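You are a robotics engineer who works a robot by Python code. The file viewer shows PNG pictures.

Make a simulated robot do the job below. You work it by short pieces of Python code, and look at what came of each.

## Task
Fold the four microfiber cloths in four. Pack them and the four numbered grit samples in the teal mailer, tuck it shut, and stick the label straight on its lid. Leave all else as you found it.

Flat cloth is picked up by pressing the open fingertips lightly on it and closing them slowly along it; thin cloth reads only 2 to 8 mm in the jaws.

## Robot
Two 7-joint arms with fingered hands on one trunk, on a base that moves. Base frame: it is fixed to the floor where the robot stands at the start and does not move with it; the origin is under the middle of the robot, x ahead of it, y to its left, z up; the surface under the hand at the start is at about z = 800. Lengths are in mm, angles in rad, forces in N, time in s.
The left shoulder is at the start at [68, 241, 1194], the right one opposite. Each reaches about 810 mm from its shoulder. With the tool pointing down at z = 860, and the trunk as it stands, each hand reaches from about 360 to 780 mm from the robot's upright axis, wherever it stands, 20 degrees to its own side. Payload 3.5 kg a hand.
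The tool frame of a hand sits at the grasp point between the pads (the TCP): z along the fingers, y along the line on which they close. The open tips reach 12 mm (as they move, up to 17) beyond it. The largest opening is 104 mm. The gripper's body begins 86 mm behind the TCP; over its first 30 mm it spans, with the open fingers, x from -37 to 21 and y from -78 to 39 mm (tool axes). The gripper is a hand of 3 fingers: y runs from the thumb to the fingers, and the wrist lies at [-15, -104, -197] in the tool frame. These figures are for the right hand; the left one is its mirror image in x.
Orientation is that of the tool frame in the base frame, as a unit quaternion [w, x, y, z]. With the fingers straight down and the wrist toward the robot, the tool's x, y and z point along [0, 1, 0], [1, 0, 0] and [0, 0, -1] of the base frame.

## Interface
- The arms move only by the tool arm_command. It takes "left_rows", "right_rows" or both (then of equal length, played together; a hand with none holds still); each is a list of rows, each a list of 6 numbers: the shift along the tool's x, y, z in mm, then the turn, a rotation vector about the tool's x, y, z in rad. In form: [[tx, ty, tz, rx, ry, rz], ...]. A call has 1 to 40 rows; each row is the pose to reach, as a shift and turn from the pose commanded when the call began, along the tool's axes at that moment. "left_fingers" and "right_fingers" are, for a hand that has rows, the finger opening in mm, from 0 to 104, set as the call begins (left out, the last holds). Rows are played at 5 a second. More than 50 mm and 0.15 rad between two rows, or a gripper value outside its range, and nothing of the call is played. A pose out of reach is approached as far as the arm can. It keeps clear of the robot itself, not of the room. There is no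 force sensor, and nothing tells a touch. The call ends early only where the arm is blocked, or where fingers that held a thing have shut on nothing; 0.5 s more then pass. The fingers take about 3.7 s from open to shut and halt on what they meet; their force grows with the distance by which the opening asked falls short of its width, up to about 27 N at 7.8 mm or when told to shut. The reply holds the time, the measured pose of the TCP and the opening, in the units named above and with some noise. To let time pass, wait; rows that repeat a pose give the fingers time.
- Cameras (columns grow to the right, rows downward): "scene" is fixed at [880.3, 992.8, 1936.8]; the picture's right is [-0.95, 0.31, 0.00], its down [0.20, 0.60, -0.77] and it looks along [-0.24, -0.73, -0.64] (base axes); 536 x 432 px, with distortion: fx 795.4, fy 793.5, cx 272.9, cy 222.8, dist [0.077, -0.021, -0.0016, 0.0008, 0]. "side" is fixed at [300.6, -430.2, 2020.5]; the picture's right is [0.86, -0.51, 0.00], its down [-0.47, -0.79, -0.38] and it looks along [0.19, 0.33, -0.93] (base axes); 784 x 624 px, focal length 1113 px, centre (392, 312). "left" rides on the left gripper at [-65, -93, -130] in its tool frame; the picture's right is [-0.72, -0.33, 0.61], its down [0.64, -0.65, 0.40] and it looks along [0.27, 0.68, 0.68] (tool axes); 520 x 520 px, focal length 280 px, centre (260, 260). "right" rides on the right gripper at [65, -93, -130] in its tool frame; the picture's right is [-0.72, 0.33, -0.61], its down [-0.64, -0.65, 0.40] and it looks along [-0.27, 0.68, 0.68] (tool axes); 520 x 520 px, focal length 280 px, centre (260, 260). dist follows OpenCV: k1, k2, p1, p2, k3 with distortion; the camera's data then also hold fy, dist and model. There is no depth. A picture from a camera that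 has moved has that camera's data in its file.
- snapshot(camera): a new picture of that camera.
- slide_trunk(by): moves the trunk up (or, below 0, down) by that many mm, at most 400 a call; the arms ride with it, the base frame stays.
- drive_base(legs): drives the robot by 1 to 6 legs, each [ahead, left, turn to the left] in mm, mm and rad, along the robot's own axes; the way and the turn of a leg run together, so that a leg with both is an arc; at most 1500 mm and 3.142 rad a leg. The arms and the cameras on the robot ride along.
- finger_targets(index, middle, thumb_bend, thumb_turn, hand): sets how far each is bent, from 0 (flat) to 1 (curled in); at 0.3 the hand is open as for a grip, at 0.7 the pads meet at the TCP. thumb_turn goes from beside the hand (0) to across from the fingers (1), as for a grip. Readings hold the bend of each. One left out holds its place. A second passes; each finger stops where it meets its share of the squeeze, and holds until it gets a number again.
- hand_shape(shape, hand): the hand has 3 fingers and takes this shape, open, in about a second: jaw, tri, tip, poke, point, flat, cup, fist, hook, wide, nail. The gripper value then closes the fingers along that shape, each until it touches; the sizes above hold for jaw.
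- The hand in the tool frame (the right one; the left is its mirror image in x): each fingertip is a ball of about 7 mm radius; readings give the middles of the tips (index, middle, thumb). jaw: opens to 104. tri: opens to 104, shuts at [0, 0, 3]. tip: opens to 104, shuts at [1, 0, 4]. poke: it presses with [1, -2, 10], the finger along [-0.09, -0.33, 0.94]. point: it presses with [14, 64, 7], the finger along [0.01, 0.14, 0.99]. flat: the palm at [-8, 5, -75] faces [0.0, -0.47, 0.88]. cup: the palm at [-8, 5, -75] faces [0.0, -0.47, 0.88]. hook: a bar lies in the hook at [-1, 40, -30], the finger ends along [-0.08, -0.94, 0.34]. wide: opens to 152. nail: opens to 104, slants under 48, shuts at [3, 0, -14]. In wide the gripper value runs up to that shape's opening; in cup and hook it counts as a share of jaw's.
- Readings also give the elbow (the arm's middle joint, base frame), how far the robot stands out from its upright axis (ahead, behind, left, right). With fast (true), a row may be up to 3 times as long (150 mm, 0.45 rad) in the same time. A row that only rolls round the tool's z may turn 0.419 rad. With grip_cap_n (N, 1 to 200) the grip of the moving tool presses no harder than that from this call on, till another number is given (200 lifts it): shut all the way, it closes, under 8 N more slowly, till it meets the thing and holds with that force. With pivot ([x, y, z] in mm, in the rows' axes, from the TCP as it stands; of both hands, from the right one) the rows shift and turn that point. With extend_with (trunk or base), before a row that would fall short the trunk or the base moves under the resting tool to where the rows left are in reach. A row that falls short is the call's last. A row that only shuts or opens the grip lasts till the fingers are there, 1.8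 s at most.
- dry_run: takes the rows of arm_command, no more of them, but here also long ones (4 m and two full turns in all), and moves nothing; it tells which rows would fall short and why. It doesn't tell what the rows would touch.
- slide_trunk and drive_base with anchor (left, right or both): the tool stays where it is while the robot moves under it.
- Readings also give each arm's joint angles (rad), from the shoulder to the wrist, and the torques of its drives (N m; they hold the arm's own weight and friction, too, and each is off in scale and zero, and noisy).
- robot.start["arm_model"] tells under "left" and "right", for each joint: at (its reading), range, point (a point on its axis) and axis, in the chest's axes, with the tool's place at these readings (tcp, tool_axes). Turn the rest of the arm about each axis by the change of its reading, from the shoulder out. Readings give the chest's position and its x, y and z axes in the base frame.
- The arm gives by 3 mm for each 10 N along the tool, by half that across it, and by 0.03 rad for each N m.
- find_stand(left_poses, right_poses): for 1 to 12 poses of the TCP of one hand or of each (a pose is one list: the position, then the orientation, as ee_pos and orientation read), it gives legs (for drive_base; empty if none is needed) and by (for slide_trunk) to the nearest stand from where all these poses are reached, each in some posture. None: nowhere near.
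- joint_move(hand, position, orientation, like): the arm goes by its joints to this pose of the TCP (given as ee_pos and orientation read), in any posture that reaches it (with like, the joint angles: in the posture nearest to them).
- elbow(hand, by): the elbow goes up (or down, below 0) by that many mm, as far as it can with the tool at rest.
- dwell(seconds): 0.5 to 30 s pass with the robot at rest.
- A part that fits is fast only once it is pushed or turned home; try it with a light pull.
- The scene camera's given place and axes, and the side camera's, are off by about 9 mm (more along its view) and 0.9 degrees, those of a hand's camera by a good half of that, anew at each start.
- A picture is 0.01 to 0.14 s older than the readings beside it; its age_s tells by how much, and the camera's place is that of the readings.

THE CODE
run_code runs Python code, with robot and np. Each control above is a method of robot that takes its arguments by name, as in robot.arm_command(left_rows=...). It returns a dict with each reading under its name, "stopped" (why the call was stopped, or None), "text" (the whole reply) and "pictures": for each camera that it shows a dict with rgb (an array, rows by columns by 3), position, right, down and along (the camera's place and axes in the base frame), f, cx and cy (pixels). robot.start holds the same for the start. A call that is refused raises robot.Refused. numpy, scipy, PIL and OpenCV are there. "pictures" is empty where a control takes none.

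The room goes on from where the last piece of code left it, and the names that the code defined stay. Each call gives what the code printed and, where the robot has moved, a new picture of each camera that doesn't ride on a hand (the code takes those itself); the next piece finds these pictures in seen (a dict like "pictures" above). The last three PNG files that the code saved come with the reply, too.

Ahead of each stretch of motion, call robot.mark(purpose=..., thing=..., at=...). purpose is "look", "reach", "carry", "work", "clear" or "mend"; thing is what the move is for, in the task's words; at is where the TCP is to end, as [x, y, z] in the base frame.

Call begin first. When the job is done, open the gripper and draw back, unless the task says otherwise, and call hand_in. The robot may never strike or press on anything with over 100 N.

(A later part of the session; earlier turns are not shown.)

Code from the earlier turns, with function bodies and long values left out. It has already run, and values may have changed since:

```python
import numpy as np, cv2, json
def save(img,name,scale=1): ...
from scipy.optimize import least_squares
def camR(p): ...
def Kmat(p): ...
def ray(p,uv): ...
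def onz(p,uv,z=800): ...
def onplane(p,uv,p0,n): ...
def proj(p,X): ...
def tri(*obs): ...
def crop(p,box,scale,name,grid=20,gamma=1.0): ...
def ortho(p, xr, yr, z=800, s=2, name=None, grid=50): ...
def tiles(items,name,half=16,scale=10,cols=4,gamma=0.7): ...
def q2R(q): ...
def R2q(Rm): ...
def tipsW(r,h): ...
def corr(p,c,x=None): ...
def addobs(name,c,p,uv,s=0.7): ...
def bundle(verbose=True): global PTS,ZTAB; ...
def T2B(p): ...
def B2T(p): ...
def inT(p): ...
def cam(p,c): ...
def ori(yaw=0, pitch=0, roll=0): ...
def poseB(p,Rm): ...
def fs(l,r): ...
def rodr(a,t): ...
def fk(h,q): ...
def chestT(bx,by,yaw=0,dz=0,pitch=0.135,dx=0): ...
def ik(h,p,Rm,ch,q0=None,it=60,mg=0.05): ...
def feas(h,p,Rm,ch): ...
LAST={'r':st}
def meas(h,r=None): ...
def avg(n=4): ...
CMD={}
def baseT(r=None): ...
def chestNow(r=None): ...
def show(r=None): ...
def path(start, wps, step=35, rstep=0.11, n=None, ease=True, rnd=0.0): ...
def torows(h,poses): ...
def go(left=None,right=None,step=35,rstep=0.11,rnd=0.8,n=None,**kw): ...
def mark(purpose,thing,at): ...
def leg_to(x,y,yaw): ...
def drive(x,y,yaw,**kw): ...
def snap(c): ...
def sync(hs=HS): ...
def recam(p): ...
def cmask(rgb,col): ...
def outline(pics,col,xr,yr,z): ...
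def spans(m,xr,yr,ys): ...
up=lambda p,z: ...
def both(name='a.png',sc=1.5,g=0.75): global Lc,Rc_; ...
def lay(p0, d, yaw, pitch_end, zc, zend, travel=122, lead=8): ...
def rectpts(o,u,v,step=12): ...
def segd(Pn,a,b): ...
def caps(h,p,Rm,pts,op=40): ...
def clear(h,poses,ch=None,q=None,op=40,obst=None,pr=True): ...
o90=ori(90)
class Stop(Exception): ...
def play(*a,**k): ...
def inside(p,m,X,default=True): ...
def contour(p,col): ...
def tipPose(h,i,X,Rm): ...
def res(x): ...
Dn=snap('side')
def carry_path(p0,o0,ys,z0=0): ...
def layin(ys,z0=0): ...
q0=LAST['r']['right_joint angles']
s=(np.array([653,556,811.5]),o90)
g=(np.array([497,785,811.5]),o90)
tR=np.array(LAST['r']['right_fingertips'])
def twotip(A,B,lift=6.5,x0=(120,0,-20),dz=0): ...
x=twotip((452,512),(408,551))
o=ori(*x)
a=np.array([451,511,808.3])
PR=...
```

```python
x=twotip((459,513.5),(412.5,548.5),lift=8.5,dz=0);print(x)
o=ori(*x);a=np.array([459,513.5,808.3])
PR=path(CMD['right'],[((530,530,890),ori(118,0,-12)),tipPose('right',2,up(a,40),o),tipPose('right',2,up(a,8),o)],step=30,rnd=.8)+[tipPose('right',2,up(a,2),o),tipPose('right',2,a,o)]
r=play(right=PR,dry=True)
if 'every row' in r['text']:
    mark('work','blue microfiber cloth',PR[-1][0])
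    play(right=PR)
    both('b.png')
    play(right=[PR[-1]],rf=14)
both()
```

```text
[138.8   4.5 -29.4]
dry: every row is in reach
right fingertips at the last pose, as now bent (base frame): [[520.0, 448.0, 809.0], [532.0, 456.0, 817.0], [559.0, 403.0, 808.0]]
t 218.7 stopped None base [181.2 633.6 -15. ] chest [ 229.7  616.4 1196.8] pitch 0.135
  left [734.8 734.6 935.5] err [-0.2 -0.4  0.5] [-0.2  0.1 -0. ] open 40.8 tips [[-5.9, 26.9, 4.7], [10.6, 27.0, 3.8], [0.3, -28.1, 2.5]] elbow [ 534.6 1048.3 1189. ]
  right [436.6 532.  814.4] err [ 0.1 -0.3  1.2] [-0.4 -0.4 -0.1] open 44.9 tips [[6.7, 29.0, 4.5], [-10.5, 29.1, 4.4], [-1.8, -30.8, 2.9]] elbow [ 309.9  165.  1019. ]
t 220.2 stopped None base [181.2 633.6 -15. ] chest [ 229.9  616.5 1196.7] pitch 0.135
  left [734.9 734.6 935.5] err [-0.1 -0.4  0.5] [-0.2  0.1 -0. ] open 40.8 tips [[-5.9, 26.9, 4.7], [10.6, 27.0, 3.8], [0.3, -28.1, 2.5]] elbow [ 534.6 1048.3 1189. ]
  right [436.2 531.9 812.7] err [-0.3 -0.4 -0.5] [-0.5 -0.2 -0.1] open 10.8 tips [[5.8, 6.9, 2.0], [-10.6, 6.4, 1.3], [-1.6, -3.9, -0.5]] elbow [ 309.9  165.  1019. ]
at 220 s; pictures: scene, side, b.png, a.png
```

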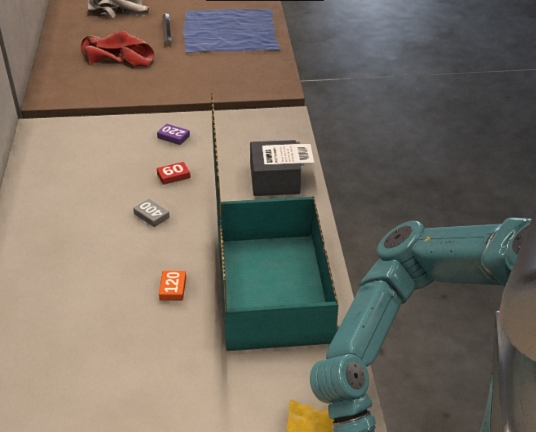

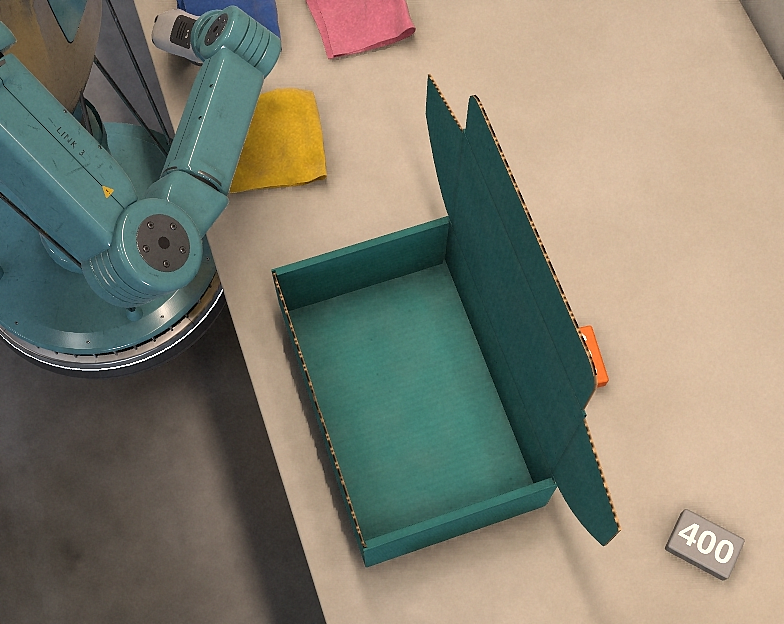

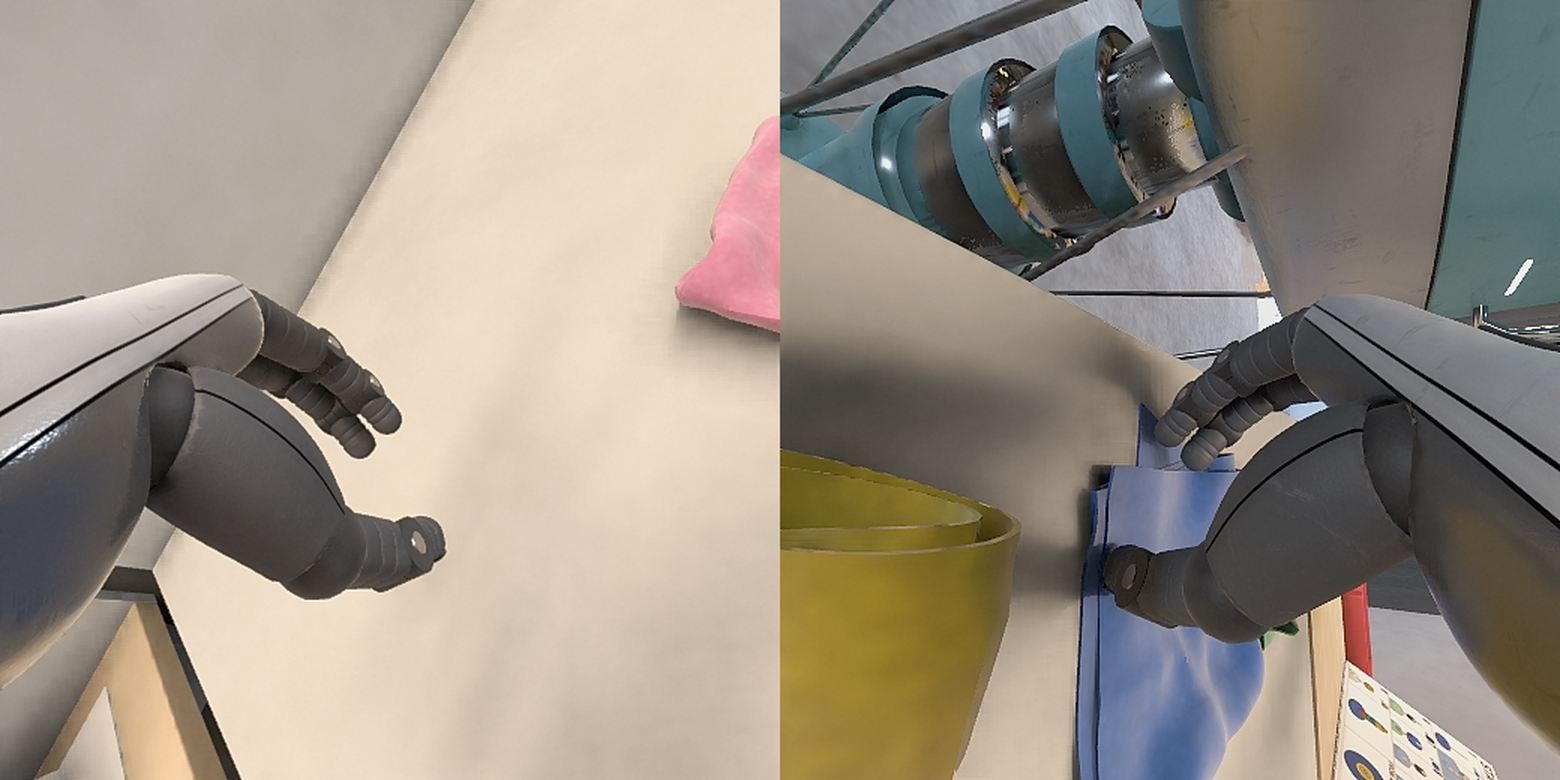

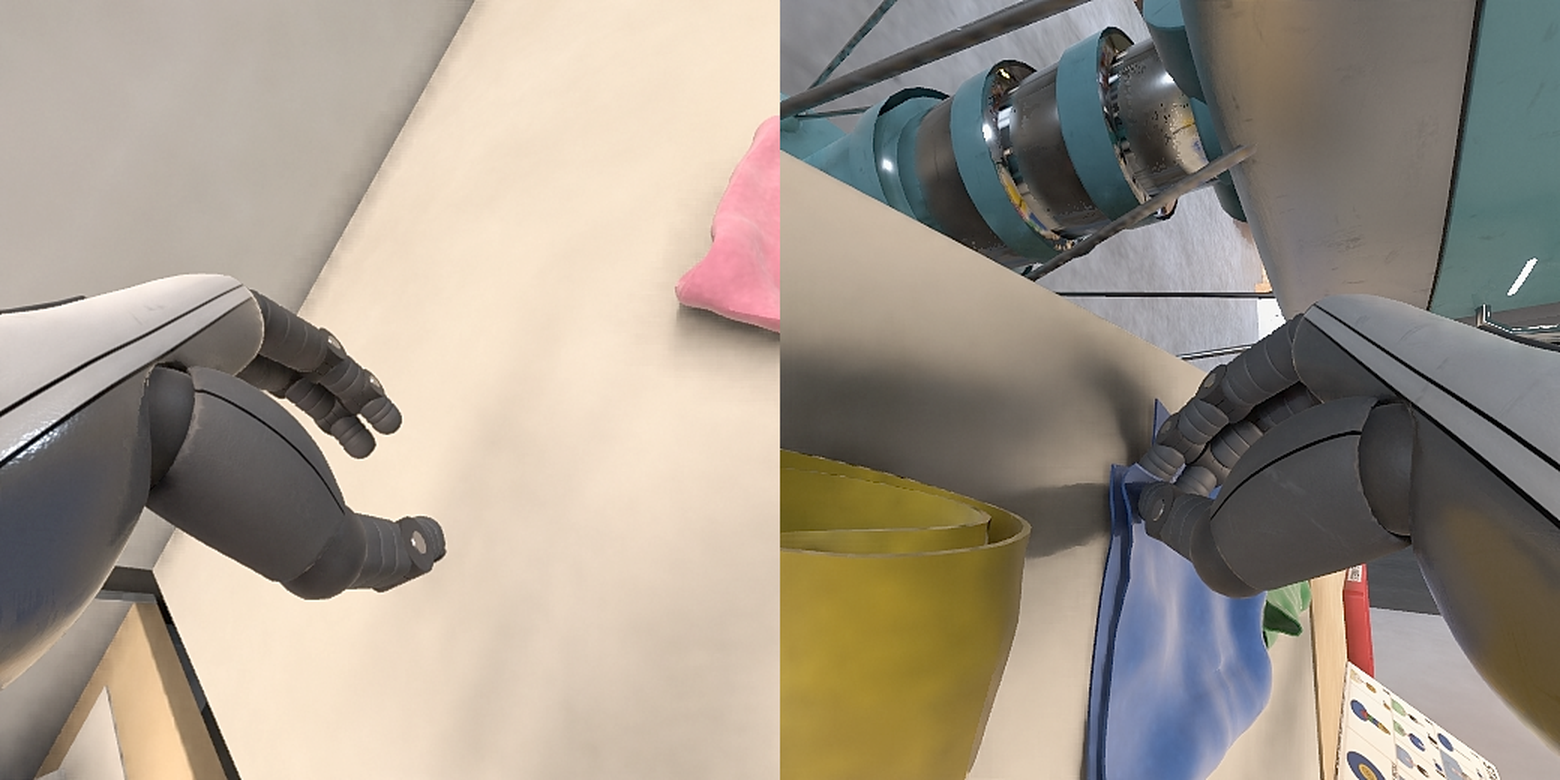

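```python
pR=CMD['right']
PR=path(pR,[(pR[0]+[0,0,45],pR[1]),((540,545,890),ori(112,0,-10)),((653,556,860),o90)],step=30,rnd=.8)
Rc_=snap('right');crop(Rc_,(180,230,330,380),5,'b.png',gamma=0.7)
mark('clear','blue microfiber cloth',PR[-1][0])
play(right=PR[:3],quiet=True)
play(right=PR[3:],rf=40)
both();Dn=snap('side')
ortho(Dn,(380,600),(270,650),z=806,s=3,name='c.png');
```

```text
t 223.8 stopped None base [181.2 633.6 -15. ] chest [ 229.8  616.5 1197.3] pitch 0.135
  left [735.  734.5 935.4] err [-0.  -0.5  0.4] [-0.2  0.1 -0. ] open 40.8 tips [[-5.9, 26.9, 4.7], [10.6, 27.0, 3.8], [0.3, -28.1, 2.5]] elbow [ 534.6 1048.3 1190. ]
  right [653.  555.8 859.9] err [ 0.  -0.2 -0.1] [-0.2  0.1  0. ] open 37.2 tips [[5.8, 25.8, 3.7], [-10.6, 27.2, 4.6], [0.4, -28.4, 2.7]] elbow [ 445.9  282.7 1070. ]
at 224 s; pictures: scene, side, b.png, a.png, c.png
```

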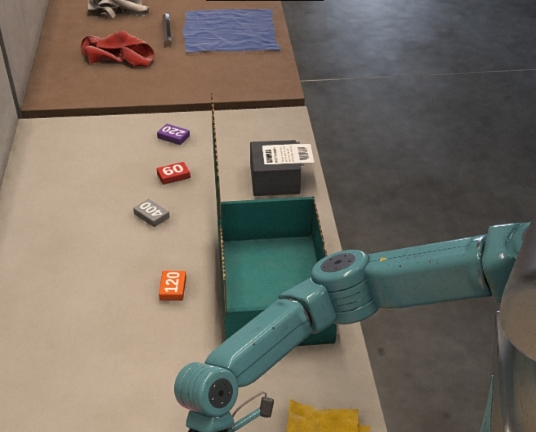

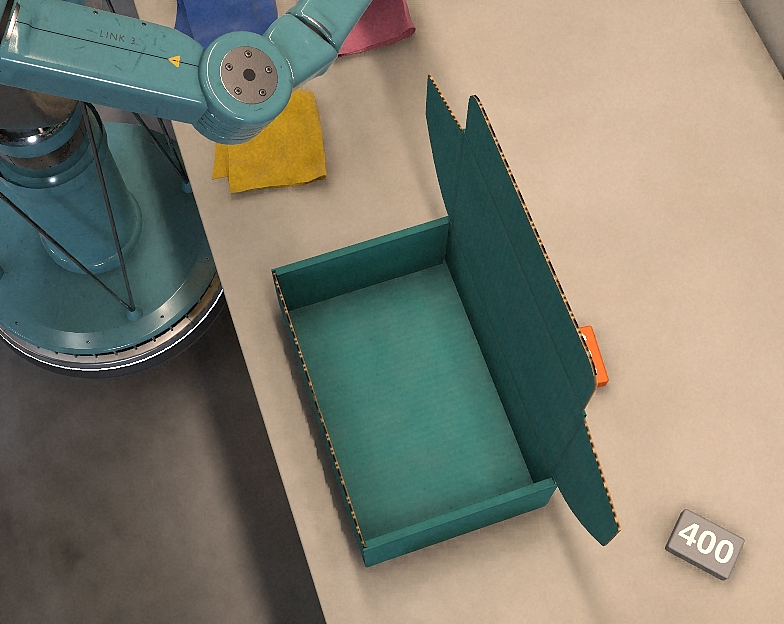

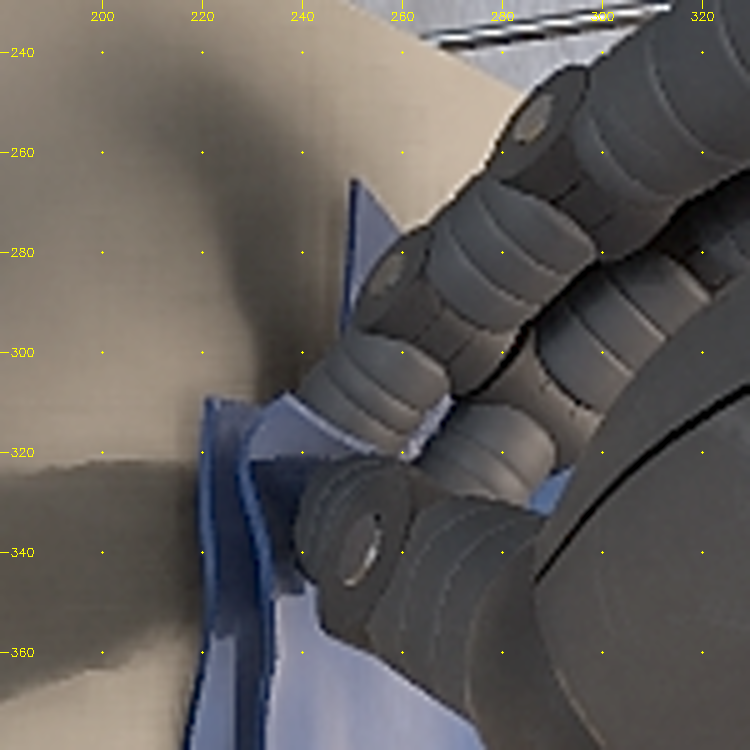

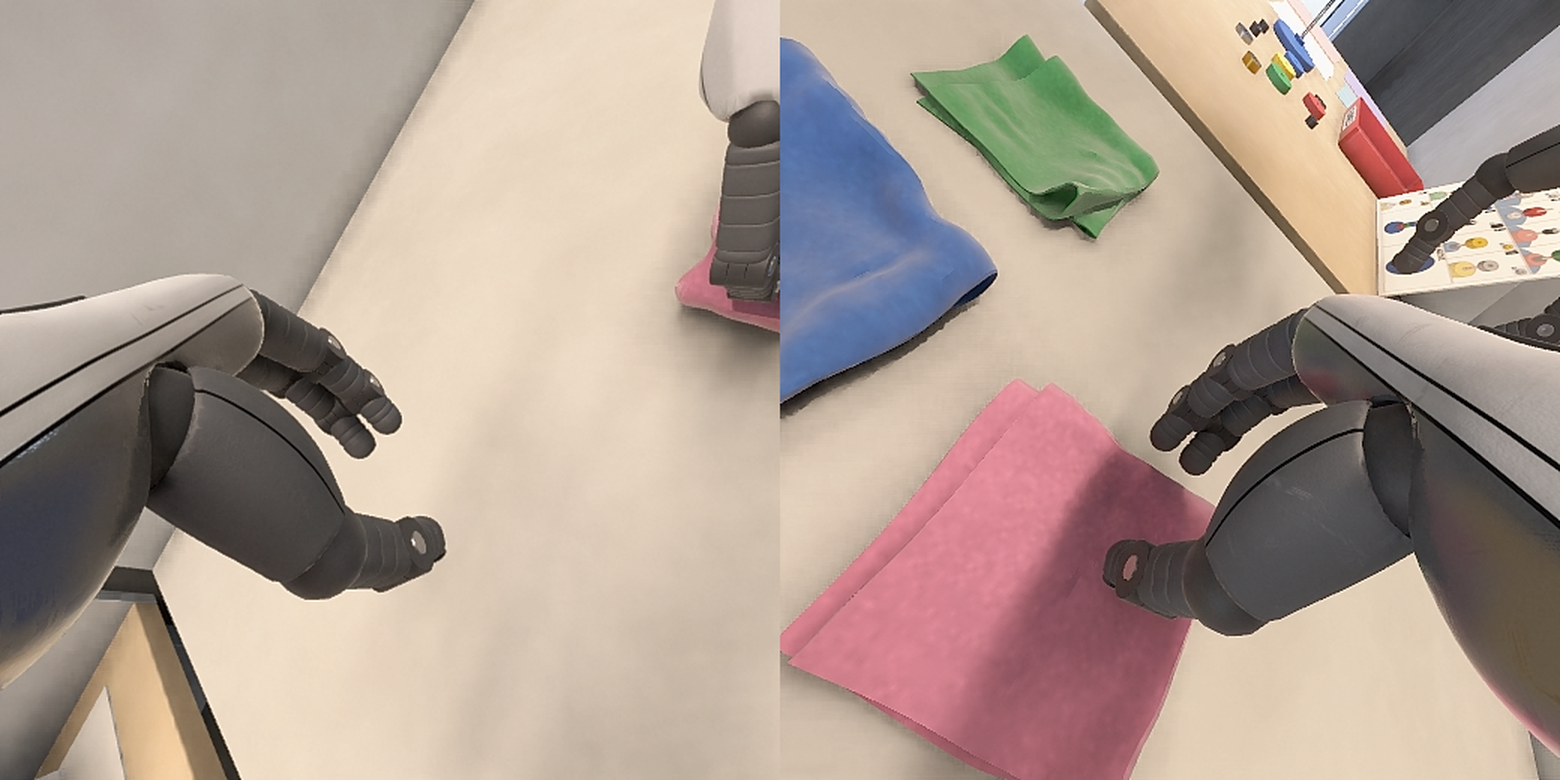

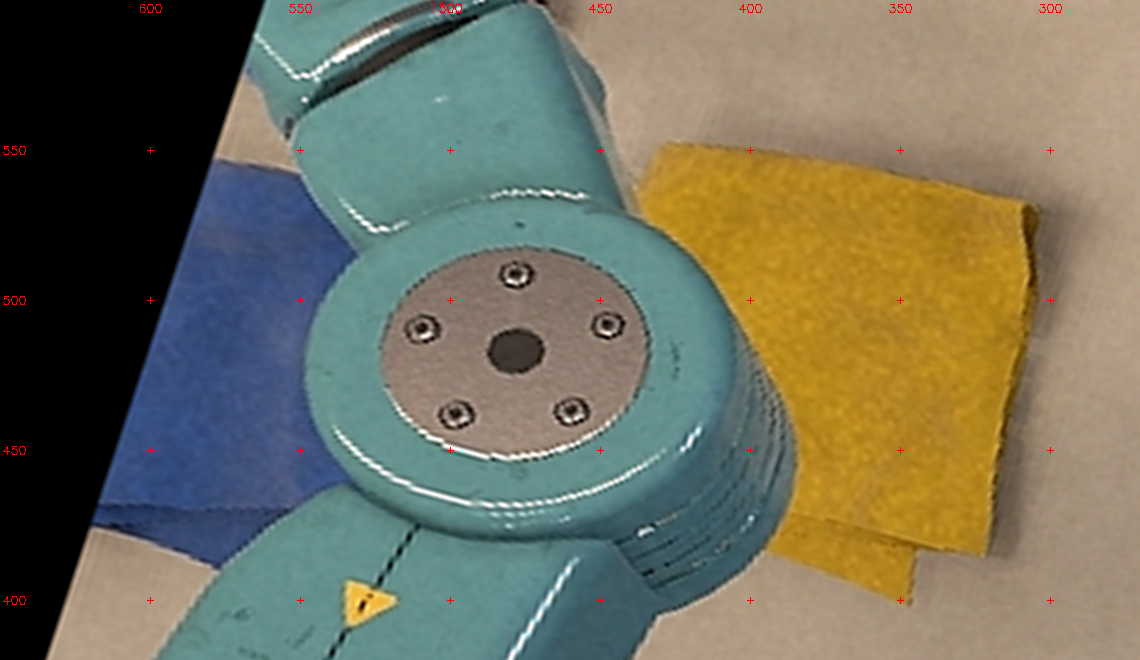

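```python
p=np.array([653,556,811.6])
PR=path(CMD['right'],[(up(p,12),o90)],step=22)+[(up(p,3),o90),(p,o90)]
mark('reach','pink microfiber cloth',p)
play(right=PR)
both('b.png')
play(right=[(p,o90)],rf=0)
both()
```

```text
t 225.4 stopped None base [181.2 633.6 -15. ] chest [ 229.4  616.5 1197.4] pitch 0.135
  left [734.8 734.6 935.5] err [-0.2 -0.4  0.5] [-0.2  0.1 -0. ] open 40.8 tips [[-5.9, 26.9, 4.7], [10.6, 27.0, 3.8], [0.3, -28.1, 2.5]] elbow [ 534.6 1048.3 1190. ]
  right [653.1 556.1 814.1] err [0.1 0.1 2.5] [-0.1 -0.   0.2] open 38.9 tips [[5.8, 25.8, 3.7], [-10.8, 25.9, 3.9], [-0.3, -29.0, 2.6]] elbow [ 439.8  296.7 1050. ]
t 227.8 stopped None base [181.2 633.6 -15. ] chest [ 229.5  616.6 1197.3] pitch 0.135
  left [734.8 734.7 935.5] err [-0.2 -0.3  0.5] [-0.2  0.1 -0. ] open 40.8 tips [[-5.9, 26.9, 4.7], [10.6, 27.0, 3.8], [0.3, -28.1, 2.5]] elbow [ 534.6 1048.3 1190. ]
  right [653.7 556.3 814.3] err [0.7 0.3 2.7] [-0.1 -0.1  0.2] open 0.0 tips [[6.5, 2.7, 3.9], [-5.9, 3.4, 3.9], [0.2, -12.7, 3.3]] elbow [ 439.8  296.7 1050. ]
at 228 s; pictures: scene, side, b.png, a.png
```

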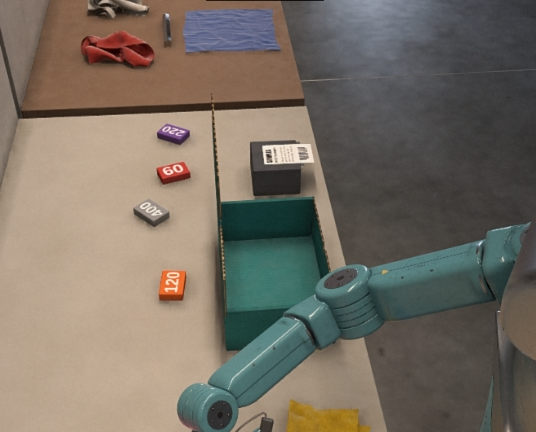

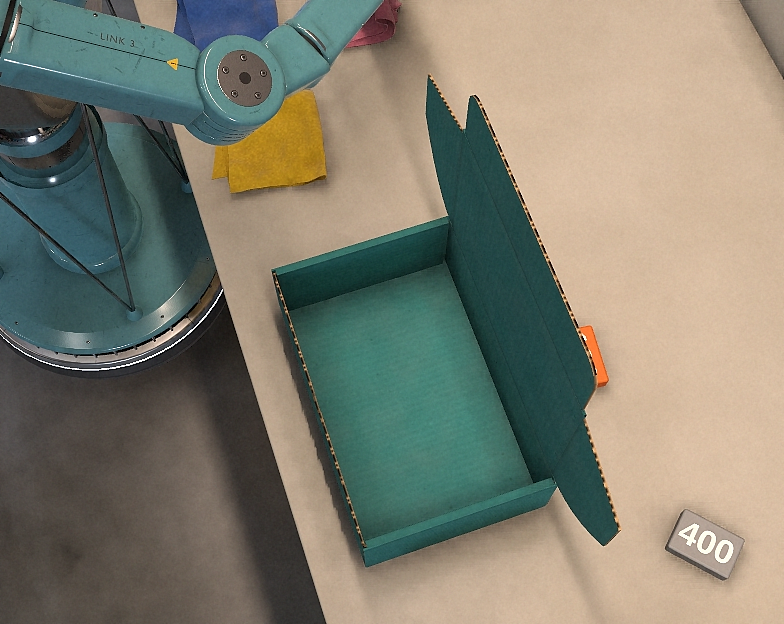

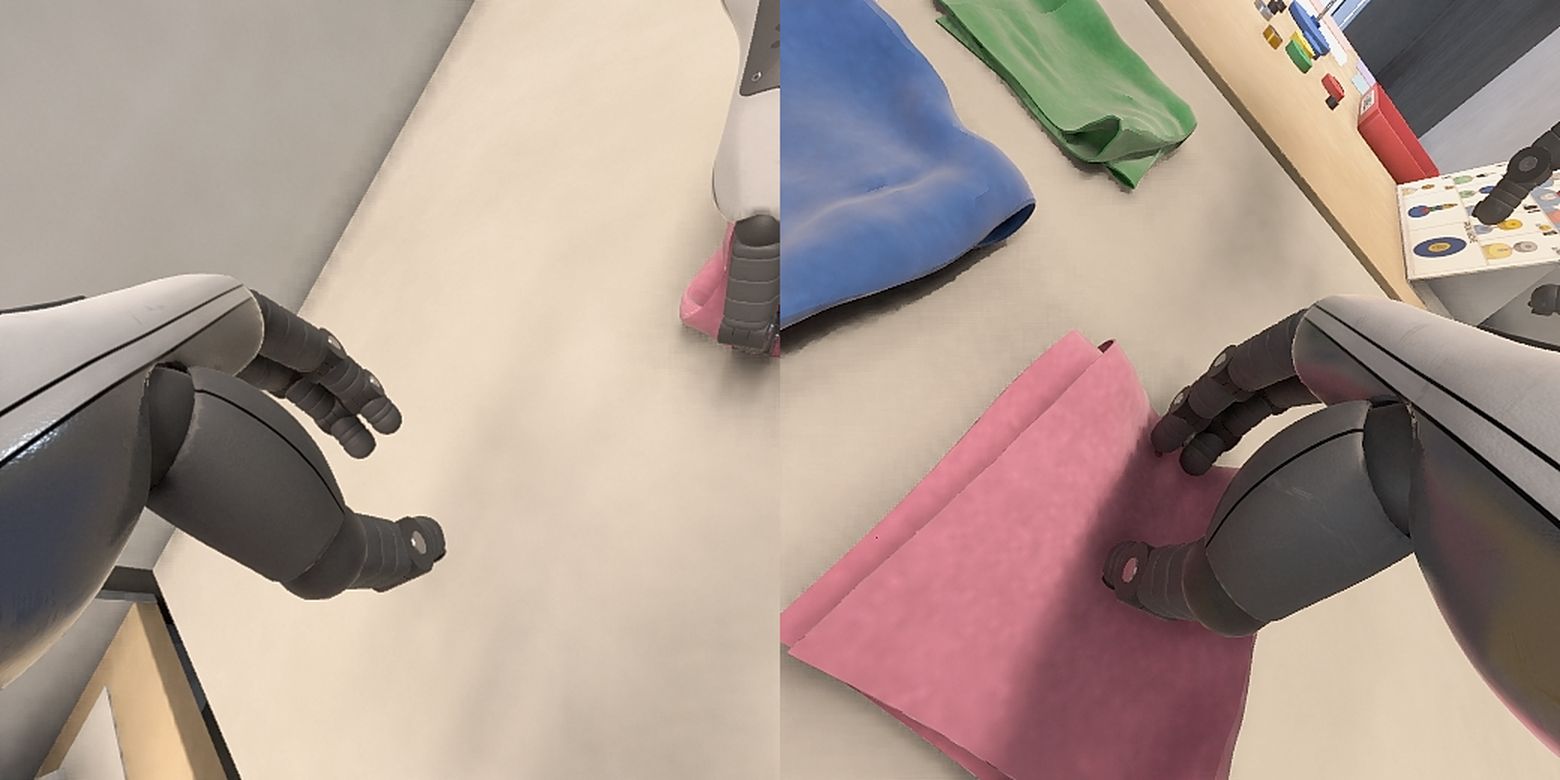

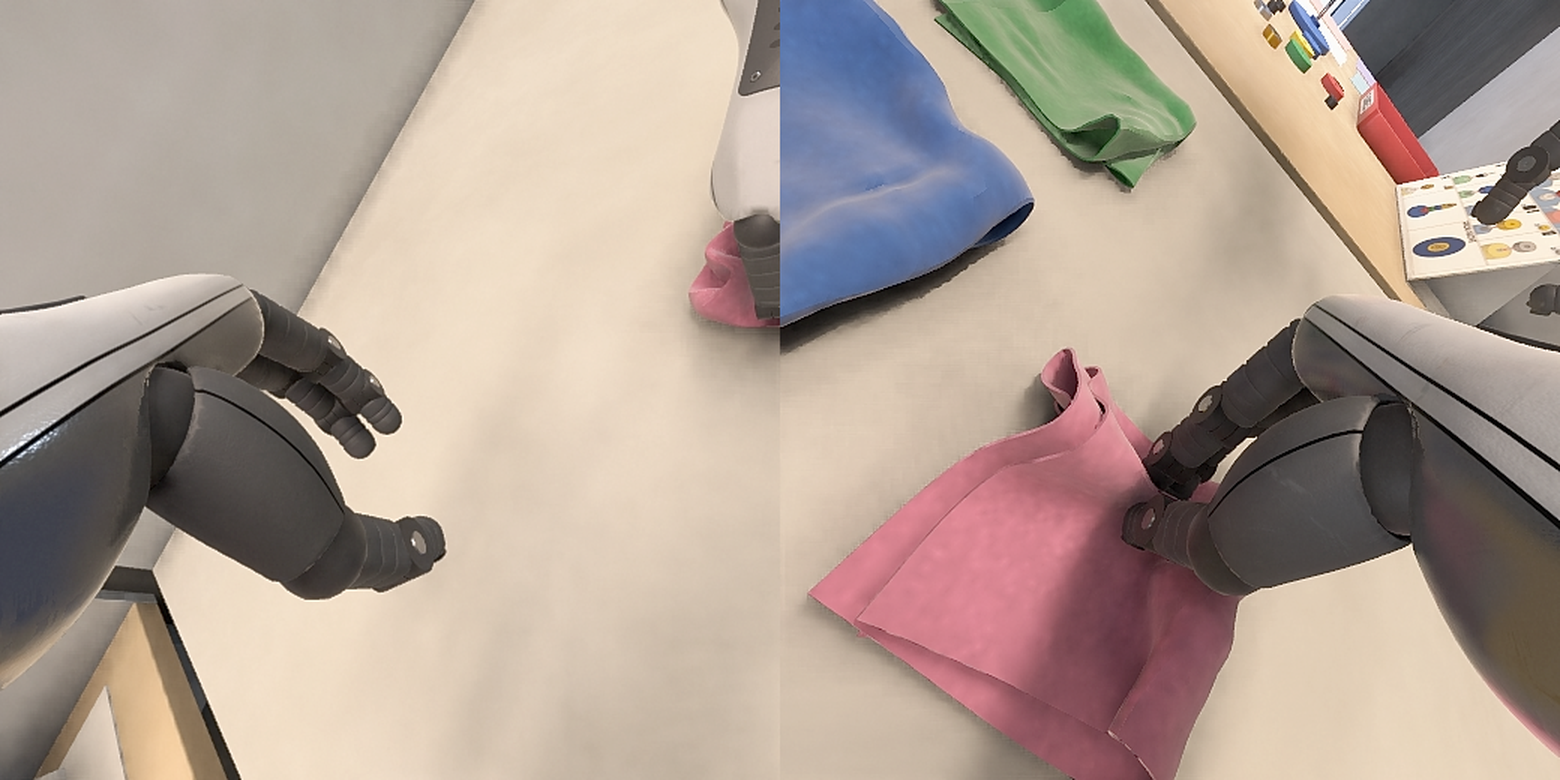

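```python
import inspect
print(CMD['r'] if 'r' in CMD else CMD)
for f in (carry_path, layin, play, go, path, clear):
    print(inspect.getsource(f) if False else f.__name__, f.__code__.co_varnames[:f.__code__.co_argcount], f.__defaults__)
both('b.png')
S=snap('side'); save(S['rgb'] if isinstance(S,dict) else S,'side.png')
```

```text
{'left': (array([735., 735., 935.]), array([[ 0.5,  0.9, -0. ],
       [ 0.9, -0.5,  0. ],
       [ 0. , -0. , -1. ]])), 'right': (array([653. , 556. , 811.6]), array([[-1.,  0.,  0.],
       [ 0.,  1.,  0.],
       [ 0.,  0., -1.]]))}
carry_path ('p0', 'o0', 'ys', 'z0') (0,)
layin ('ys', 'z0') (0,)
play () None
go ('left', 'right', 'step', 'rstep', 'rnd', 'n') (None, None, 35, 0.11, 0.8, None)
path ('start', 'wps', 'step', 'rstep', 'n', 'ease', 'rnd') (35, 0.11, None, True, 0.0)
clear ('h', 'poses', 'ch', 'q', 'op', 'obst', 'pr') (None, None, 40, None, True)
at 228 s; pictures: b.png, side.png
```

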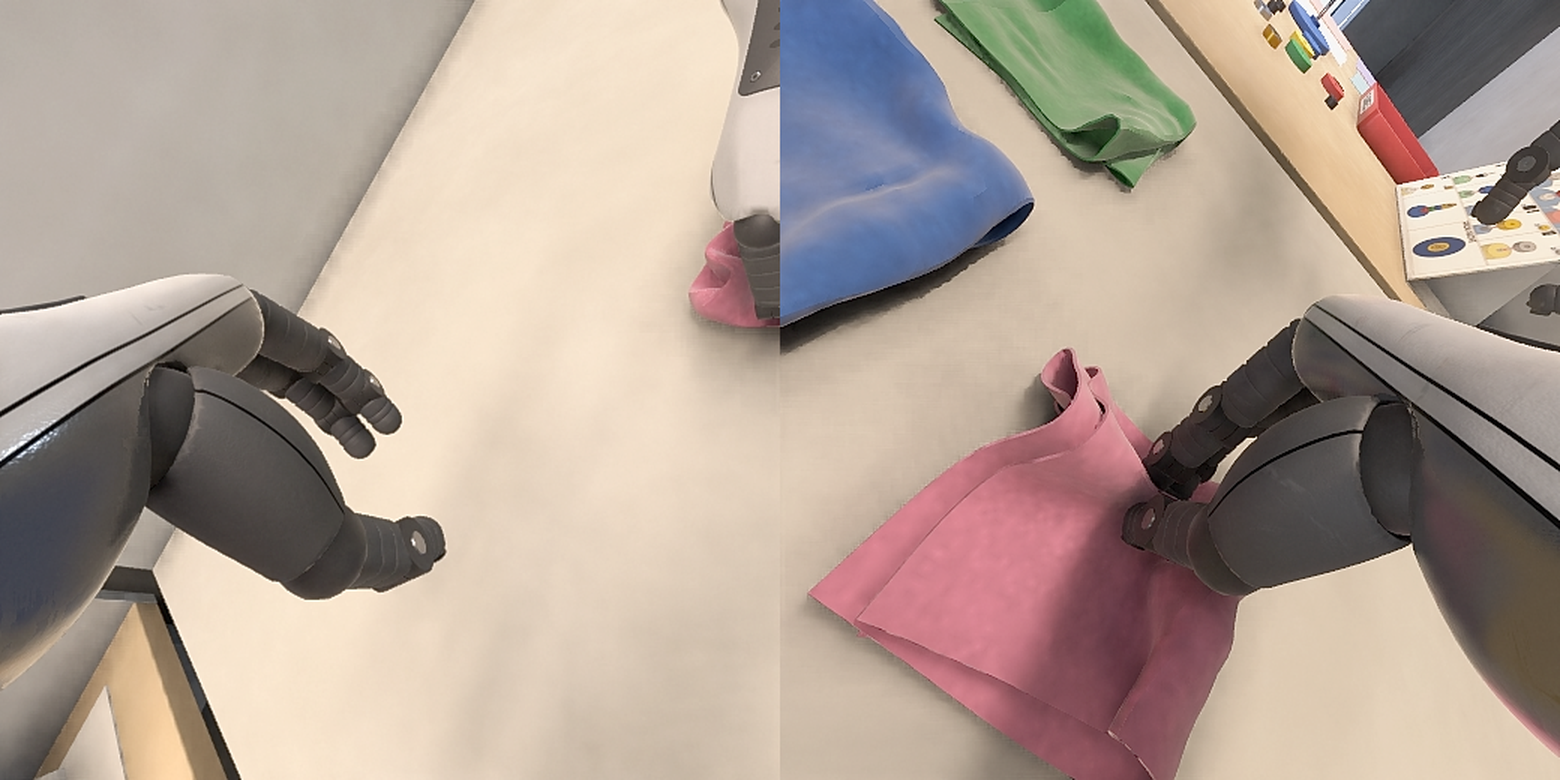

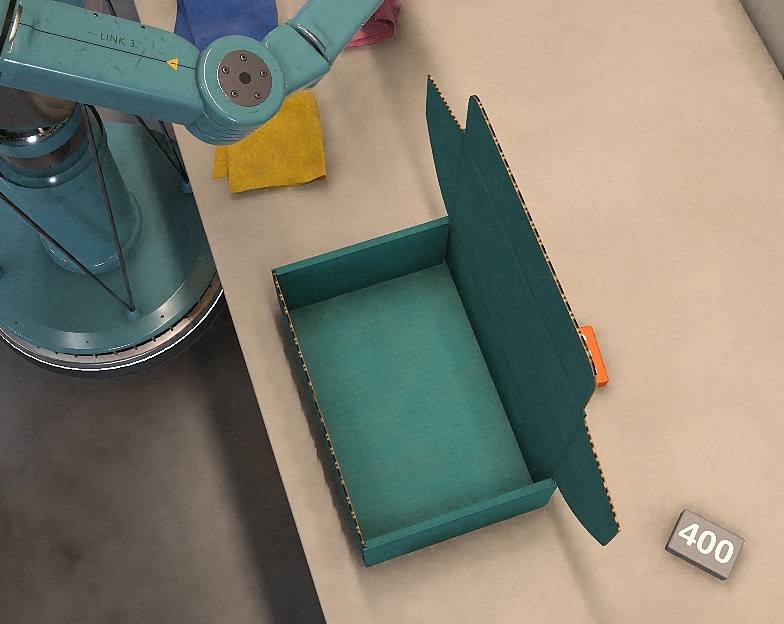

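```python
p0=CMD['right'][0].copy()
W=carry_path(p0,o90,-65)+layin(-65)
from scipy.spatial.transform import Rotation as Rot
for w in W:
    p,R=w[0],w[1]
    print(np.round(p), np.round(R[:,1],2), np.round(R[:,2],2))
print(LAST['r']['text'][-1500:])
```

```text
[653. 553. 852.] [0. 1. 0.] [ 0.  0. -1.]
[648. 521. 942.] [0. 1. 0.] [ 0.  0. -1.]
[ 500  330 1040] [0.4 0.9 0. ] [ 0.  0. -1.]
[ 505  200 1062] [0.9 0.4 0. ] [ 0.  0. -1.]
[ 505   85 1055] [1.  0.1 0. ] [ 0.  0. -1.]
[ 495  -65 1020] [1. 0. 0.] [ 0.  0. -1.]
[472 -65 952] [1. 0. 0.] [ 0.  0. -1.]
[470. -65. 930.] [1. 0. 0.] [ 0.  0. -1.]
[483. -65. 915.] [1. 0. 0.] [ 0.  0. -1.]
[506. -65. 893.] [1. 0. 0.] [ 0.  0. -1.]
[534. -65. 867.] [1.  0.  0.1] [ 0.1  0.  -1. ]
[560. -65. 843.] [1.  0.  0.1] [ 0.1  0.  -1. ]
[580. -65. 828.] [1.  0.  0.1] [ 0.1  0.  -1. ]
t: 227.8
left_ee_pos: [874.7, 560.9, 935.5]
left_orientation: [0.001, 0.915, 0.404, -0.002]
left_opening: 40.8
left_shape: jaw
left_bend: [0.54, 0.55, 0.53, 1.0]
left_fingertips: [[-5.9, 26.9, 4.7], [10.6, 27.0, 3.8], [0.3, -28.1, 2.5]]
left_joint angles: [1.716, 1.094, -1.799, 2.054, 0.962, -0.918, 0.927]
left_joint torques: [10.76, -0.3, 5.73, 1.53, -0.39, 0.36, 0.24]
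left_elbow: [746.0, 910.0, 1190.0]
right_ee_pos: [757.4, 403.9, 814.3]
right_orientation: [0.001, 0.106, 0.994, -0.001]
right_opening: 0.0
right_shape: jaw
right_bend: [0.7, 0.71, 0.67, 1.0]
right_fingertips: [[6.5, 2.7, 3.9], [-5.9, 3.4, 3.9], [0.2, -12.7, 3.3]]
right_joint angles: [1.185, 0.141, -1.33, 1.129, 1.585, -1.107, -1.04]
right_joint torques: [9.88, -1.2, 2.06, 0.87, 0.04, -0.04, 0.04]
right_elbow: [493.0, 196.0, 1050.0]
right joints allow a turn about the tool's z of: [2.793, -0.524]
trunk travel left (down, up): [-291.0, 463.0]
robot x, y, heading: [312.3, 580.3, -0.477]
stands out: [570.0, 240.0, 560.0, 330.0]
chest position: [355.8, 553.4, 1197.3]
chest axes: [[0.8804, -0.4548, -0.1341], [0.459, 0.8884, 0.0], [0.1191, -0.0616, 0.991]]
at 228 s; pictures: none, as the robot has not moved
```

```python
mark('carry','pink cloth',(580,-65,828))
r=go(right=[(np.array([653,553,852.]),o90),(np.array([650,535,905.]),o90)],step=22)
print(r['right_opening'],r['right_fingertips'])
both('b.png')
```

```text
t 229.4 stopped None base [181.2 633.6 -15. ] chest [ 229.9  616.5 1196.9] pitch 0.135
  left [735.  734.7 935.4] err [ 0.  -0.3  0.4] [-0.2  0.1 -0. ] open 40.8 tips [[-5.9, 26.9, 4.7], [10.6, 27.0, 3.8], [0.3, -28.1, 2.5]] elbow [ 534.6 1048.3 1189. ]
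  right [649.7 534.8 905.7] err [-0.3 -0.2  0.7] [-0.2 -0.   0. ] open 0.0 tips [[6.5, 2.7, 3.9], [-7.6, 3.2, 3.8], [0.2, -12.7, 3.3]] elbow [ 445.   258.9 1090. ]
0.0 [[6.5, 2.7, 3.9], [-7.6, 3.2, 3.8], [0.2, -12.7, 3.3]]
at 230 s; pictures: scene, side, b.png
```

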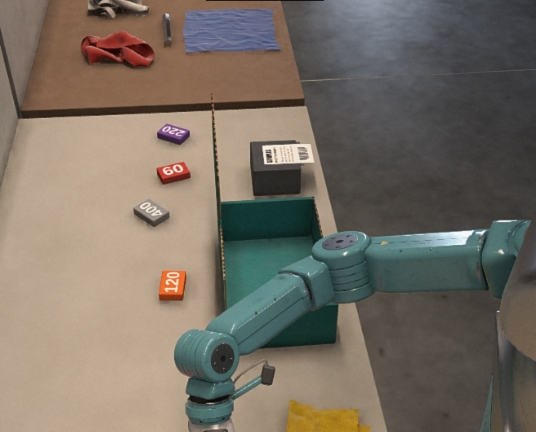

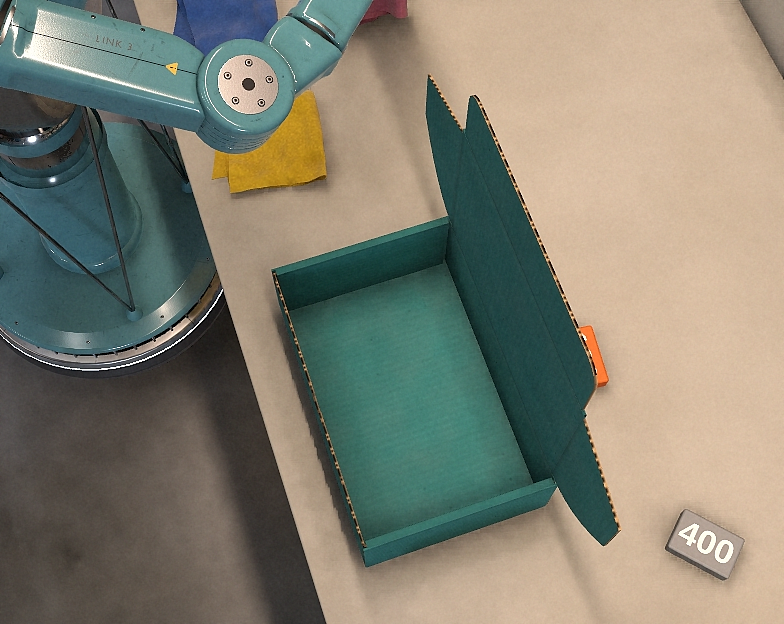

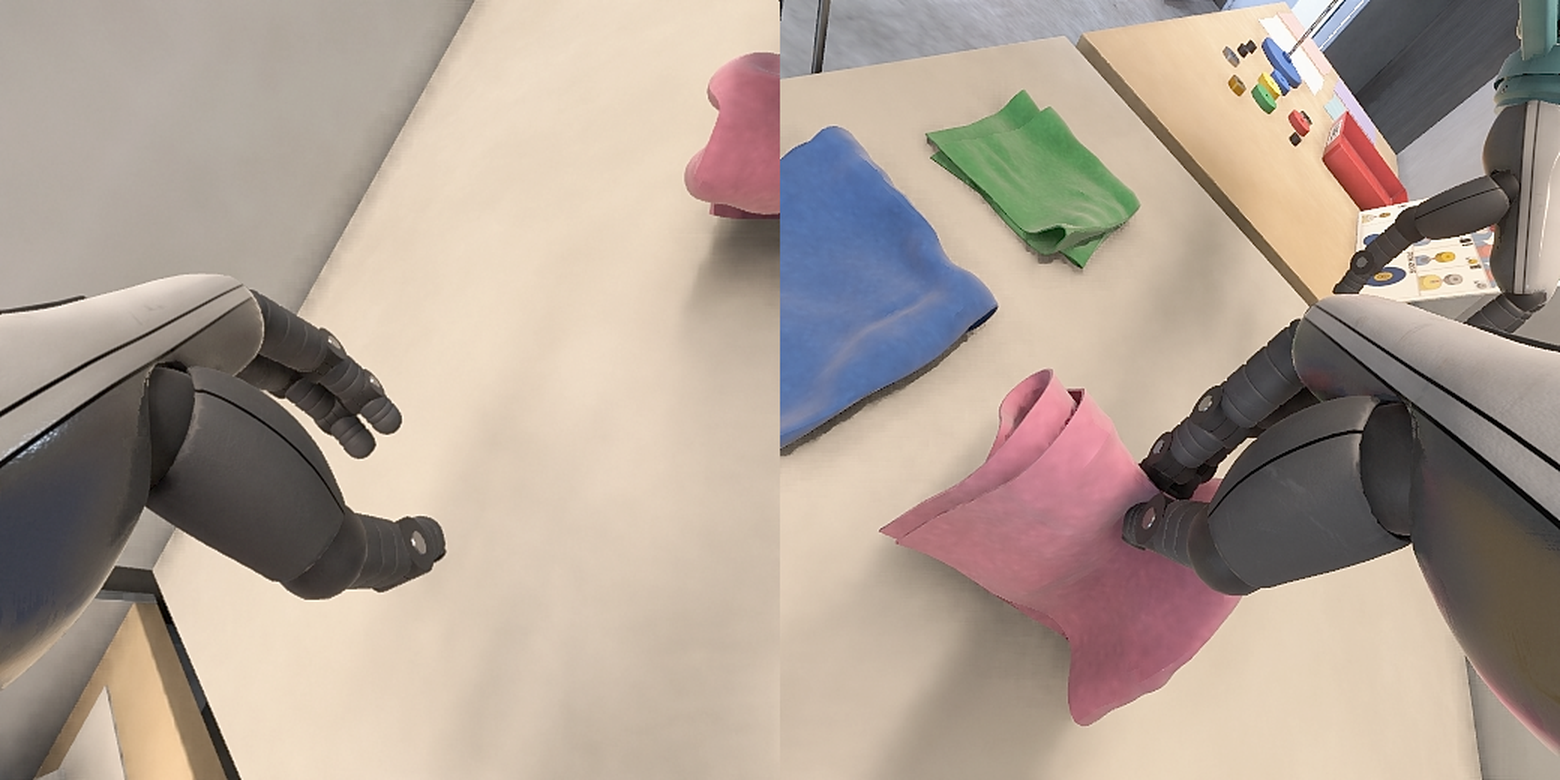

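```python
W=carry_path(p0,o90,-65)
W2=[(np.array([640,505,955.]),o90)]+W[2:6]
r=go(right=W2,step=36,rnd=.8)
print(r['right_opening'],r['right_fingertips'])
both('b.png')
```

```text
t 235.0 stopped None base [181.2 633.6 -15. ] chest [ 229.7  616.5 1197.5] pitch 0.135
  left [735.  734.6 935.4] err [ 0.  -0.4  0.4] [-0.2  0.1 -0. ] open 40.8 tips [[-5.9, 26.9, 4.7], [10.6, 27.0, 3.8], [0.3, -28.1, 2.5]] elbow [ 534.6 1048.3 1190. ]
  right [ 494.3  -65.1 1021.1] err [-0.7 -0.1  1.1] [-0.1  0.1  0.2] open 0.0 tips [[6.6, 0.8, 3.6], [-5.7, 3.9, 4.4], [-3.5, -11.8, 3.1]] elbow [ 161.2   77.2 1186. ]
0.0 [[6.6, 0.8, 3.6], [-5.7, 3.9, 4.4], [-3.5, -11.8, 3.1]]
at 235 s; pictures: scene, side, b.png
```

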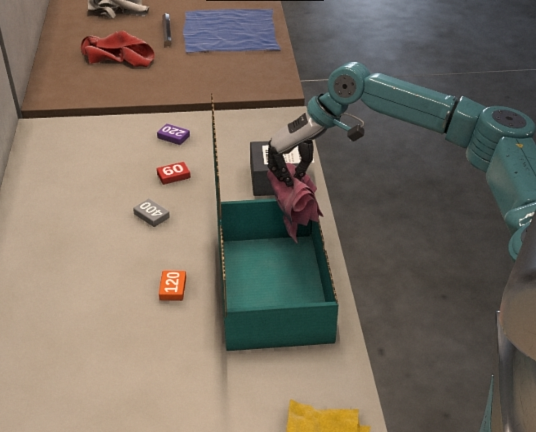

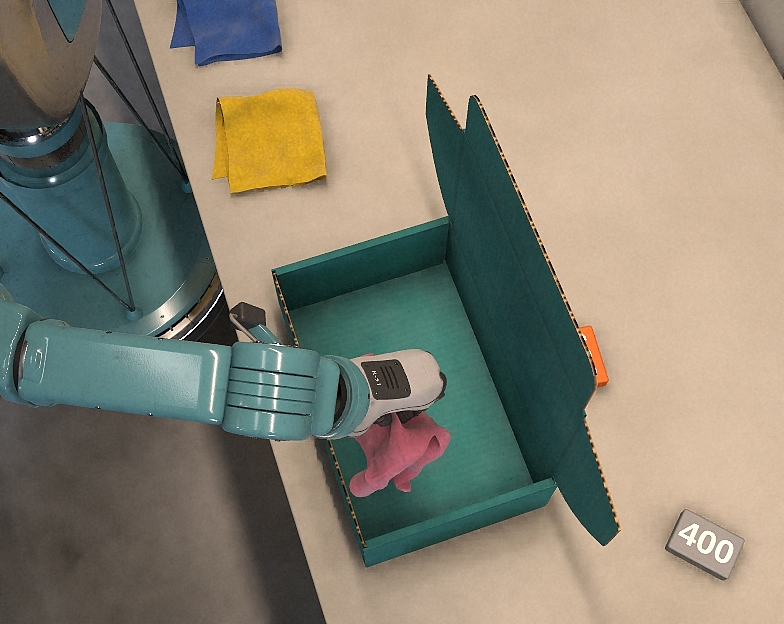

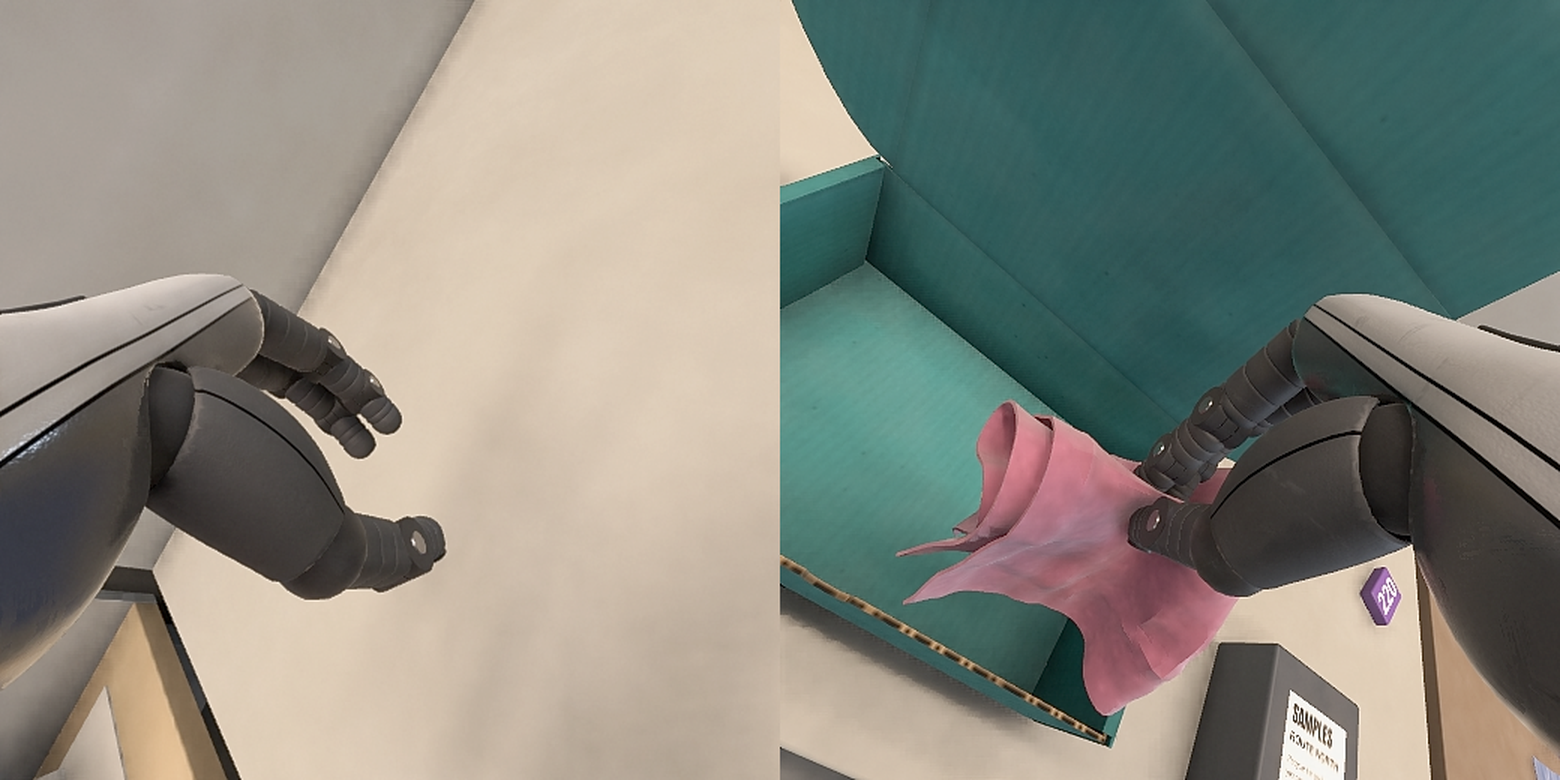

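```python
Sc=snap('scene'); Sd=snap('side')
crop(Sc,(240,130,350,260),8,'c1.png')
crop(Sd,(320,330,470,520),5,'c2.png')
crop(Rc_,(50,230,330,500),3.5,'c3.png')
```

```text
at 235 s; pictures: c1.png, c2.png, c3.png
```

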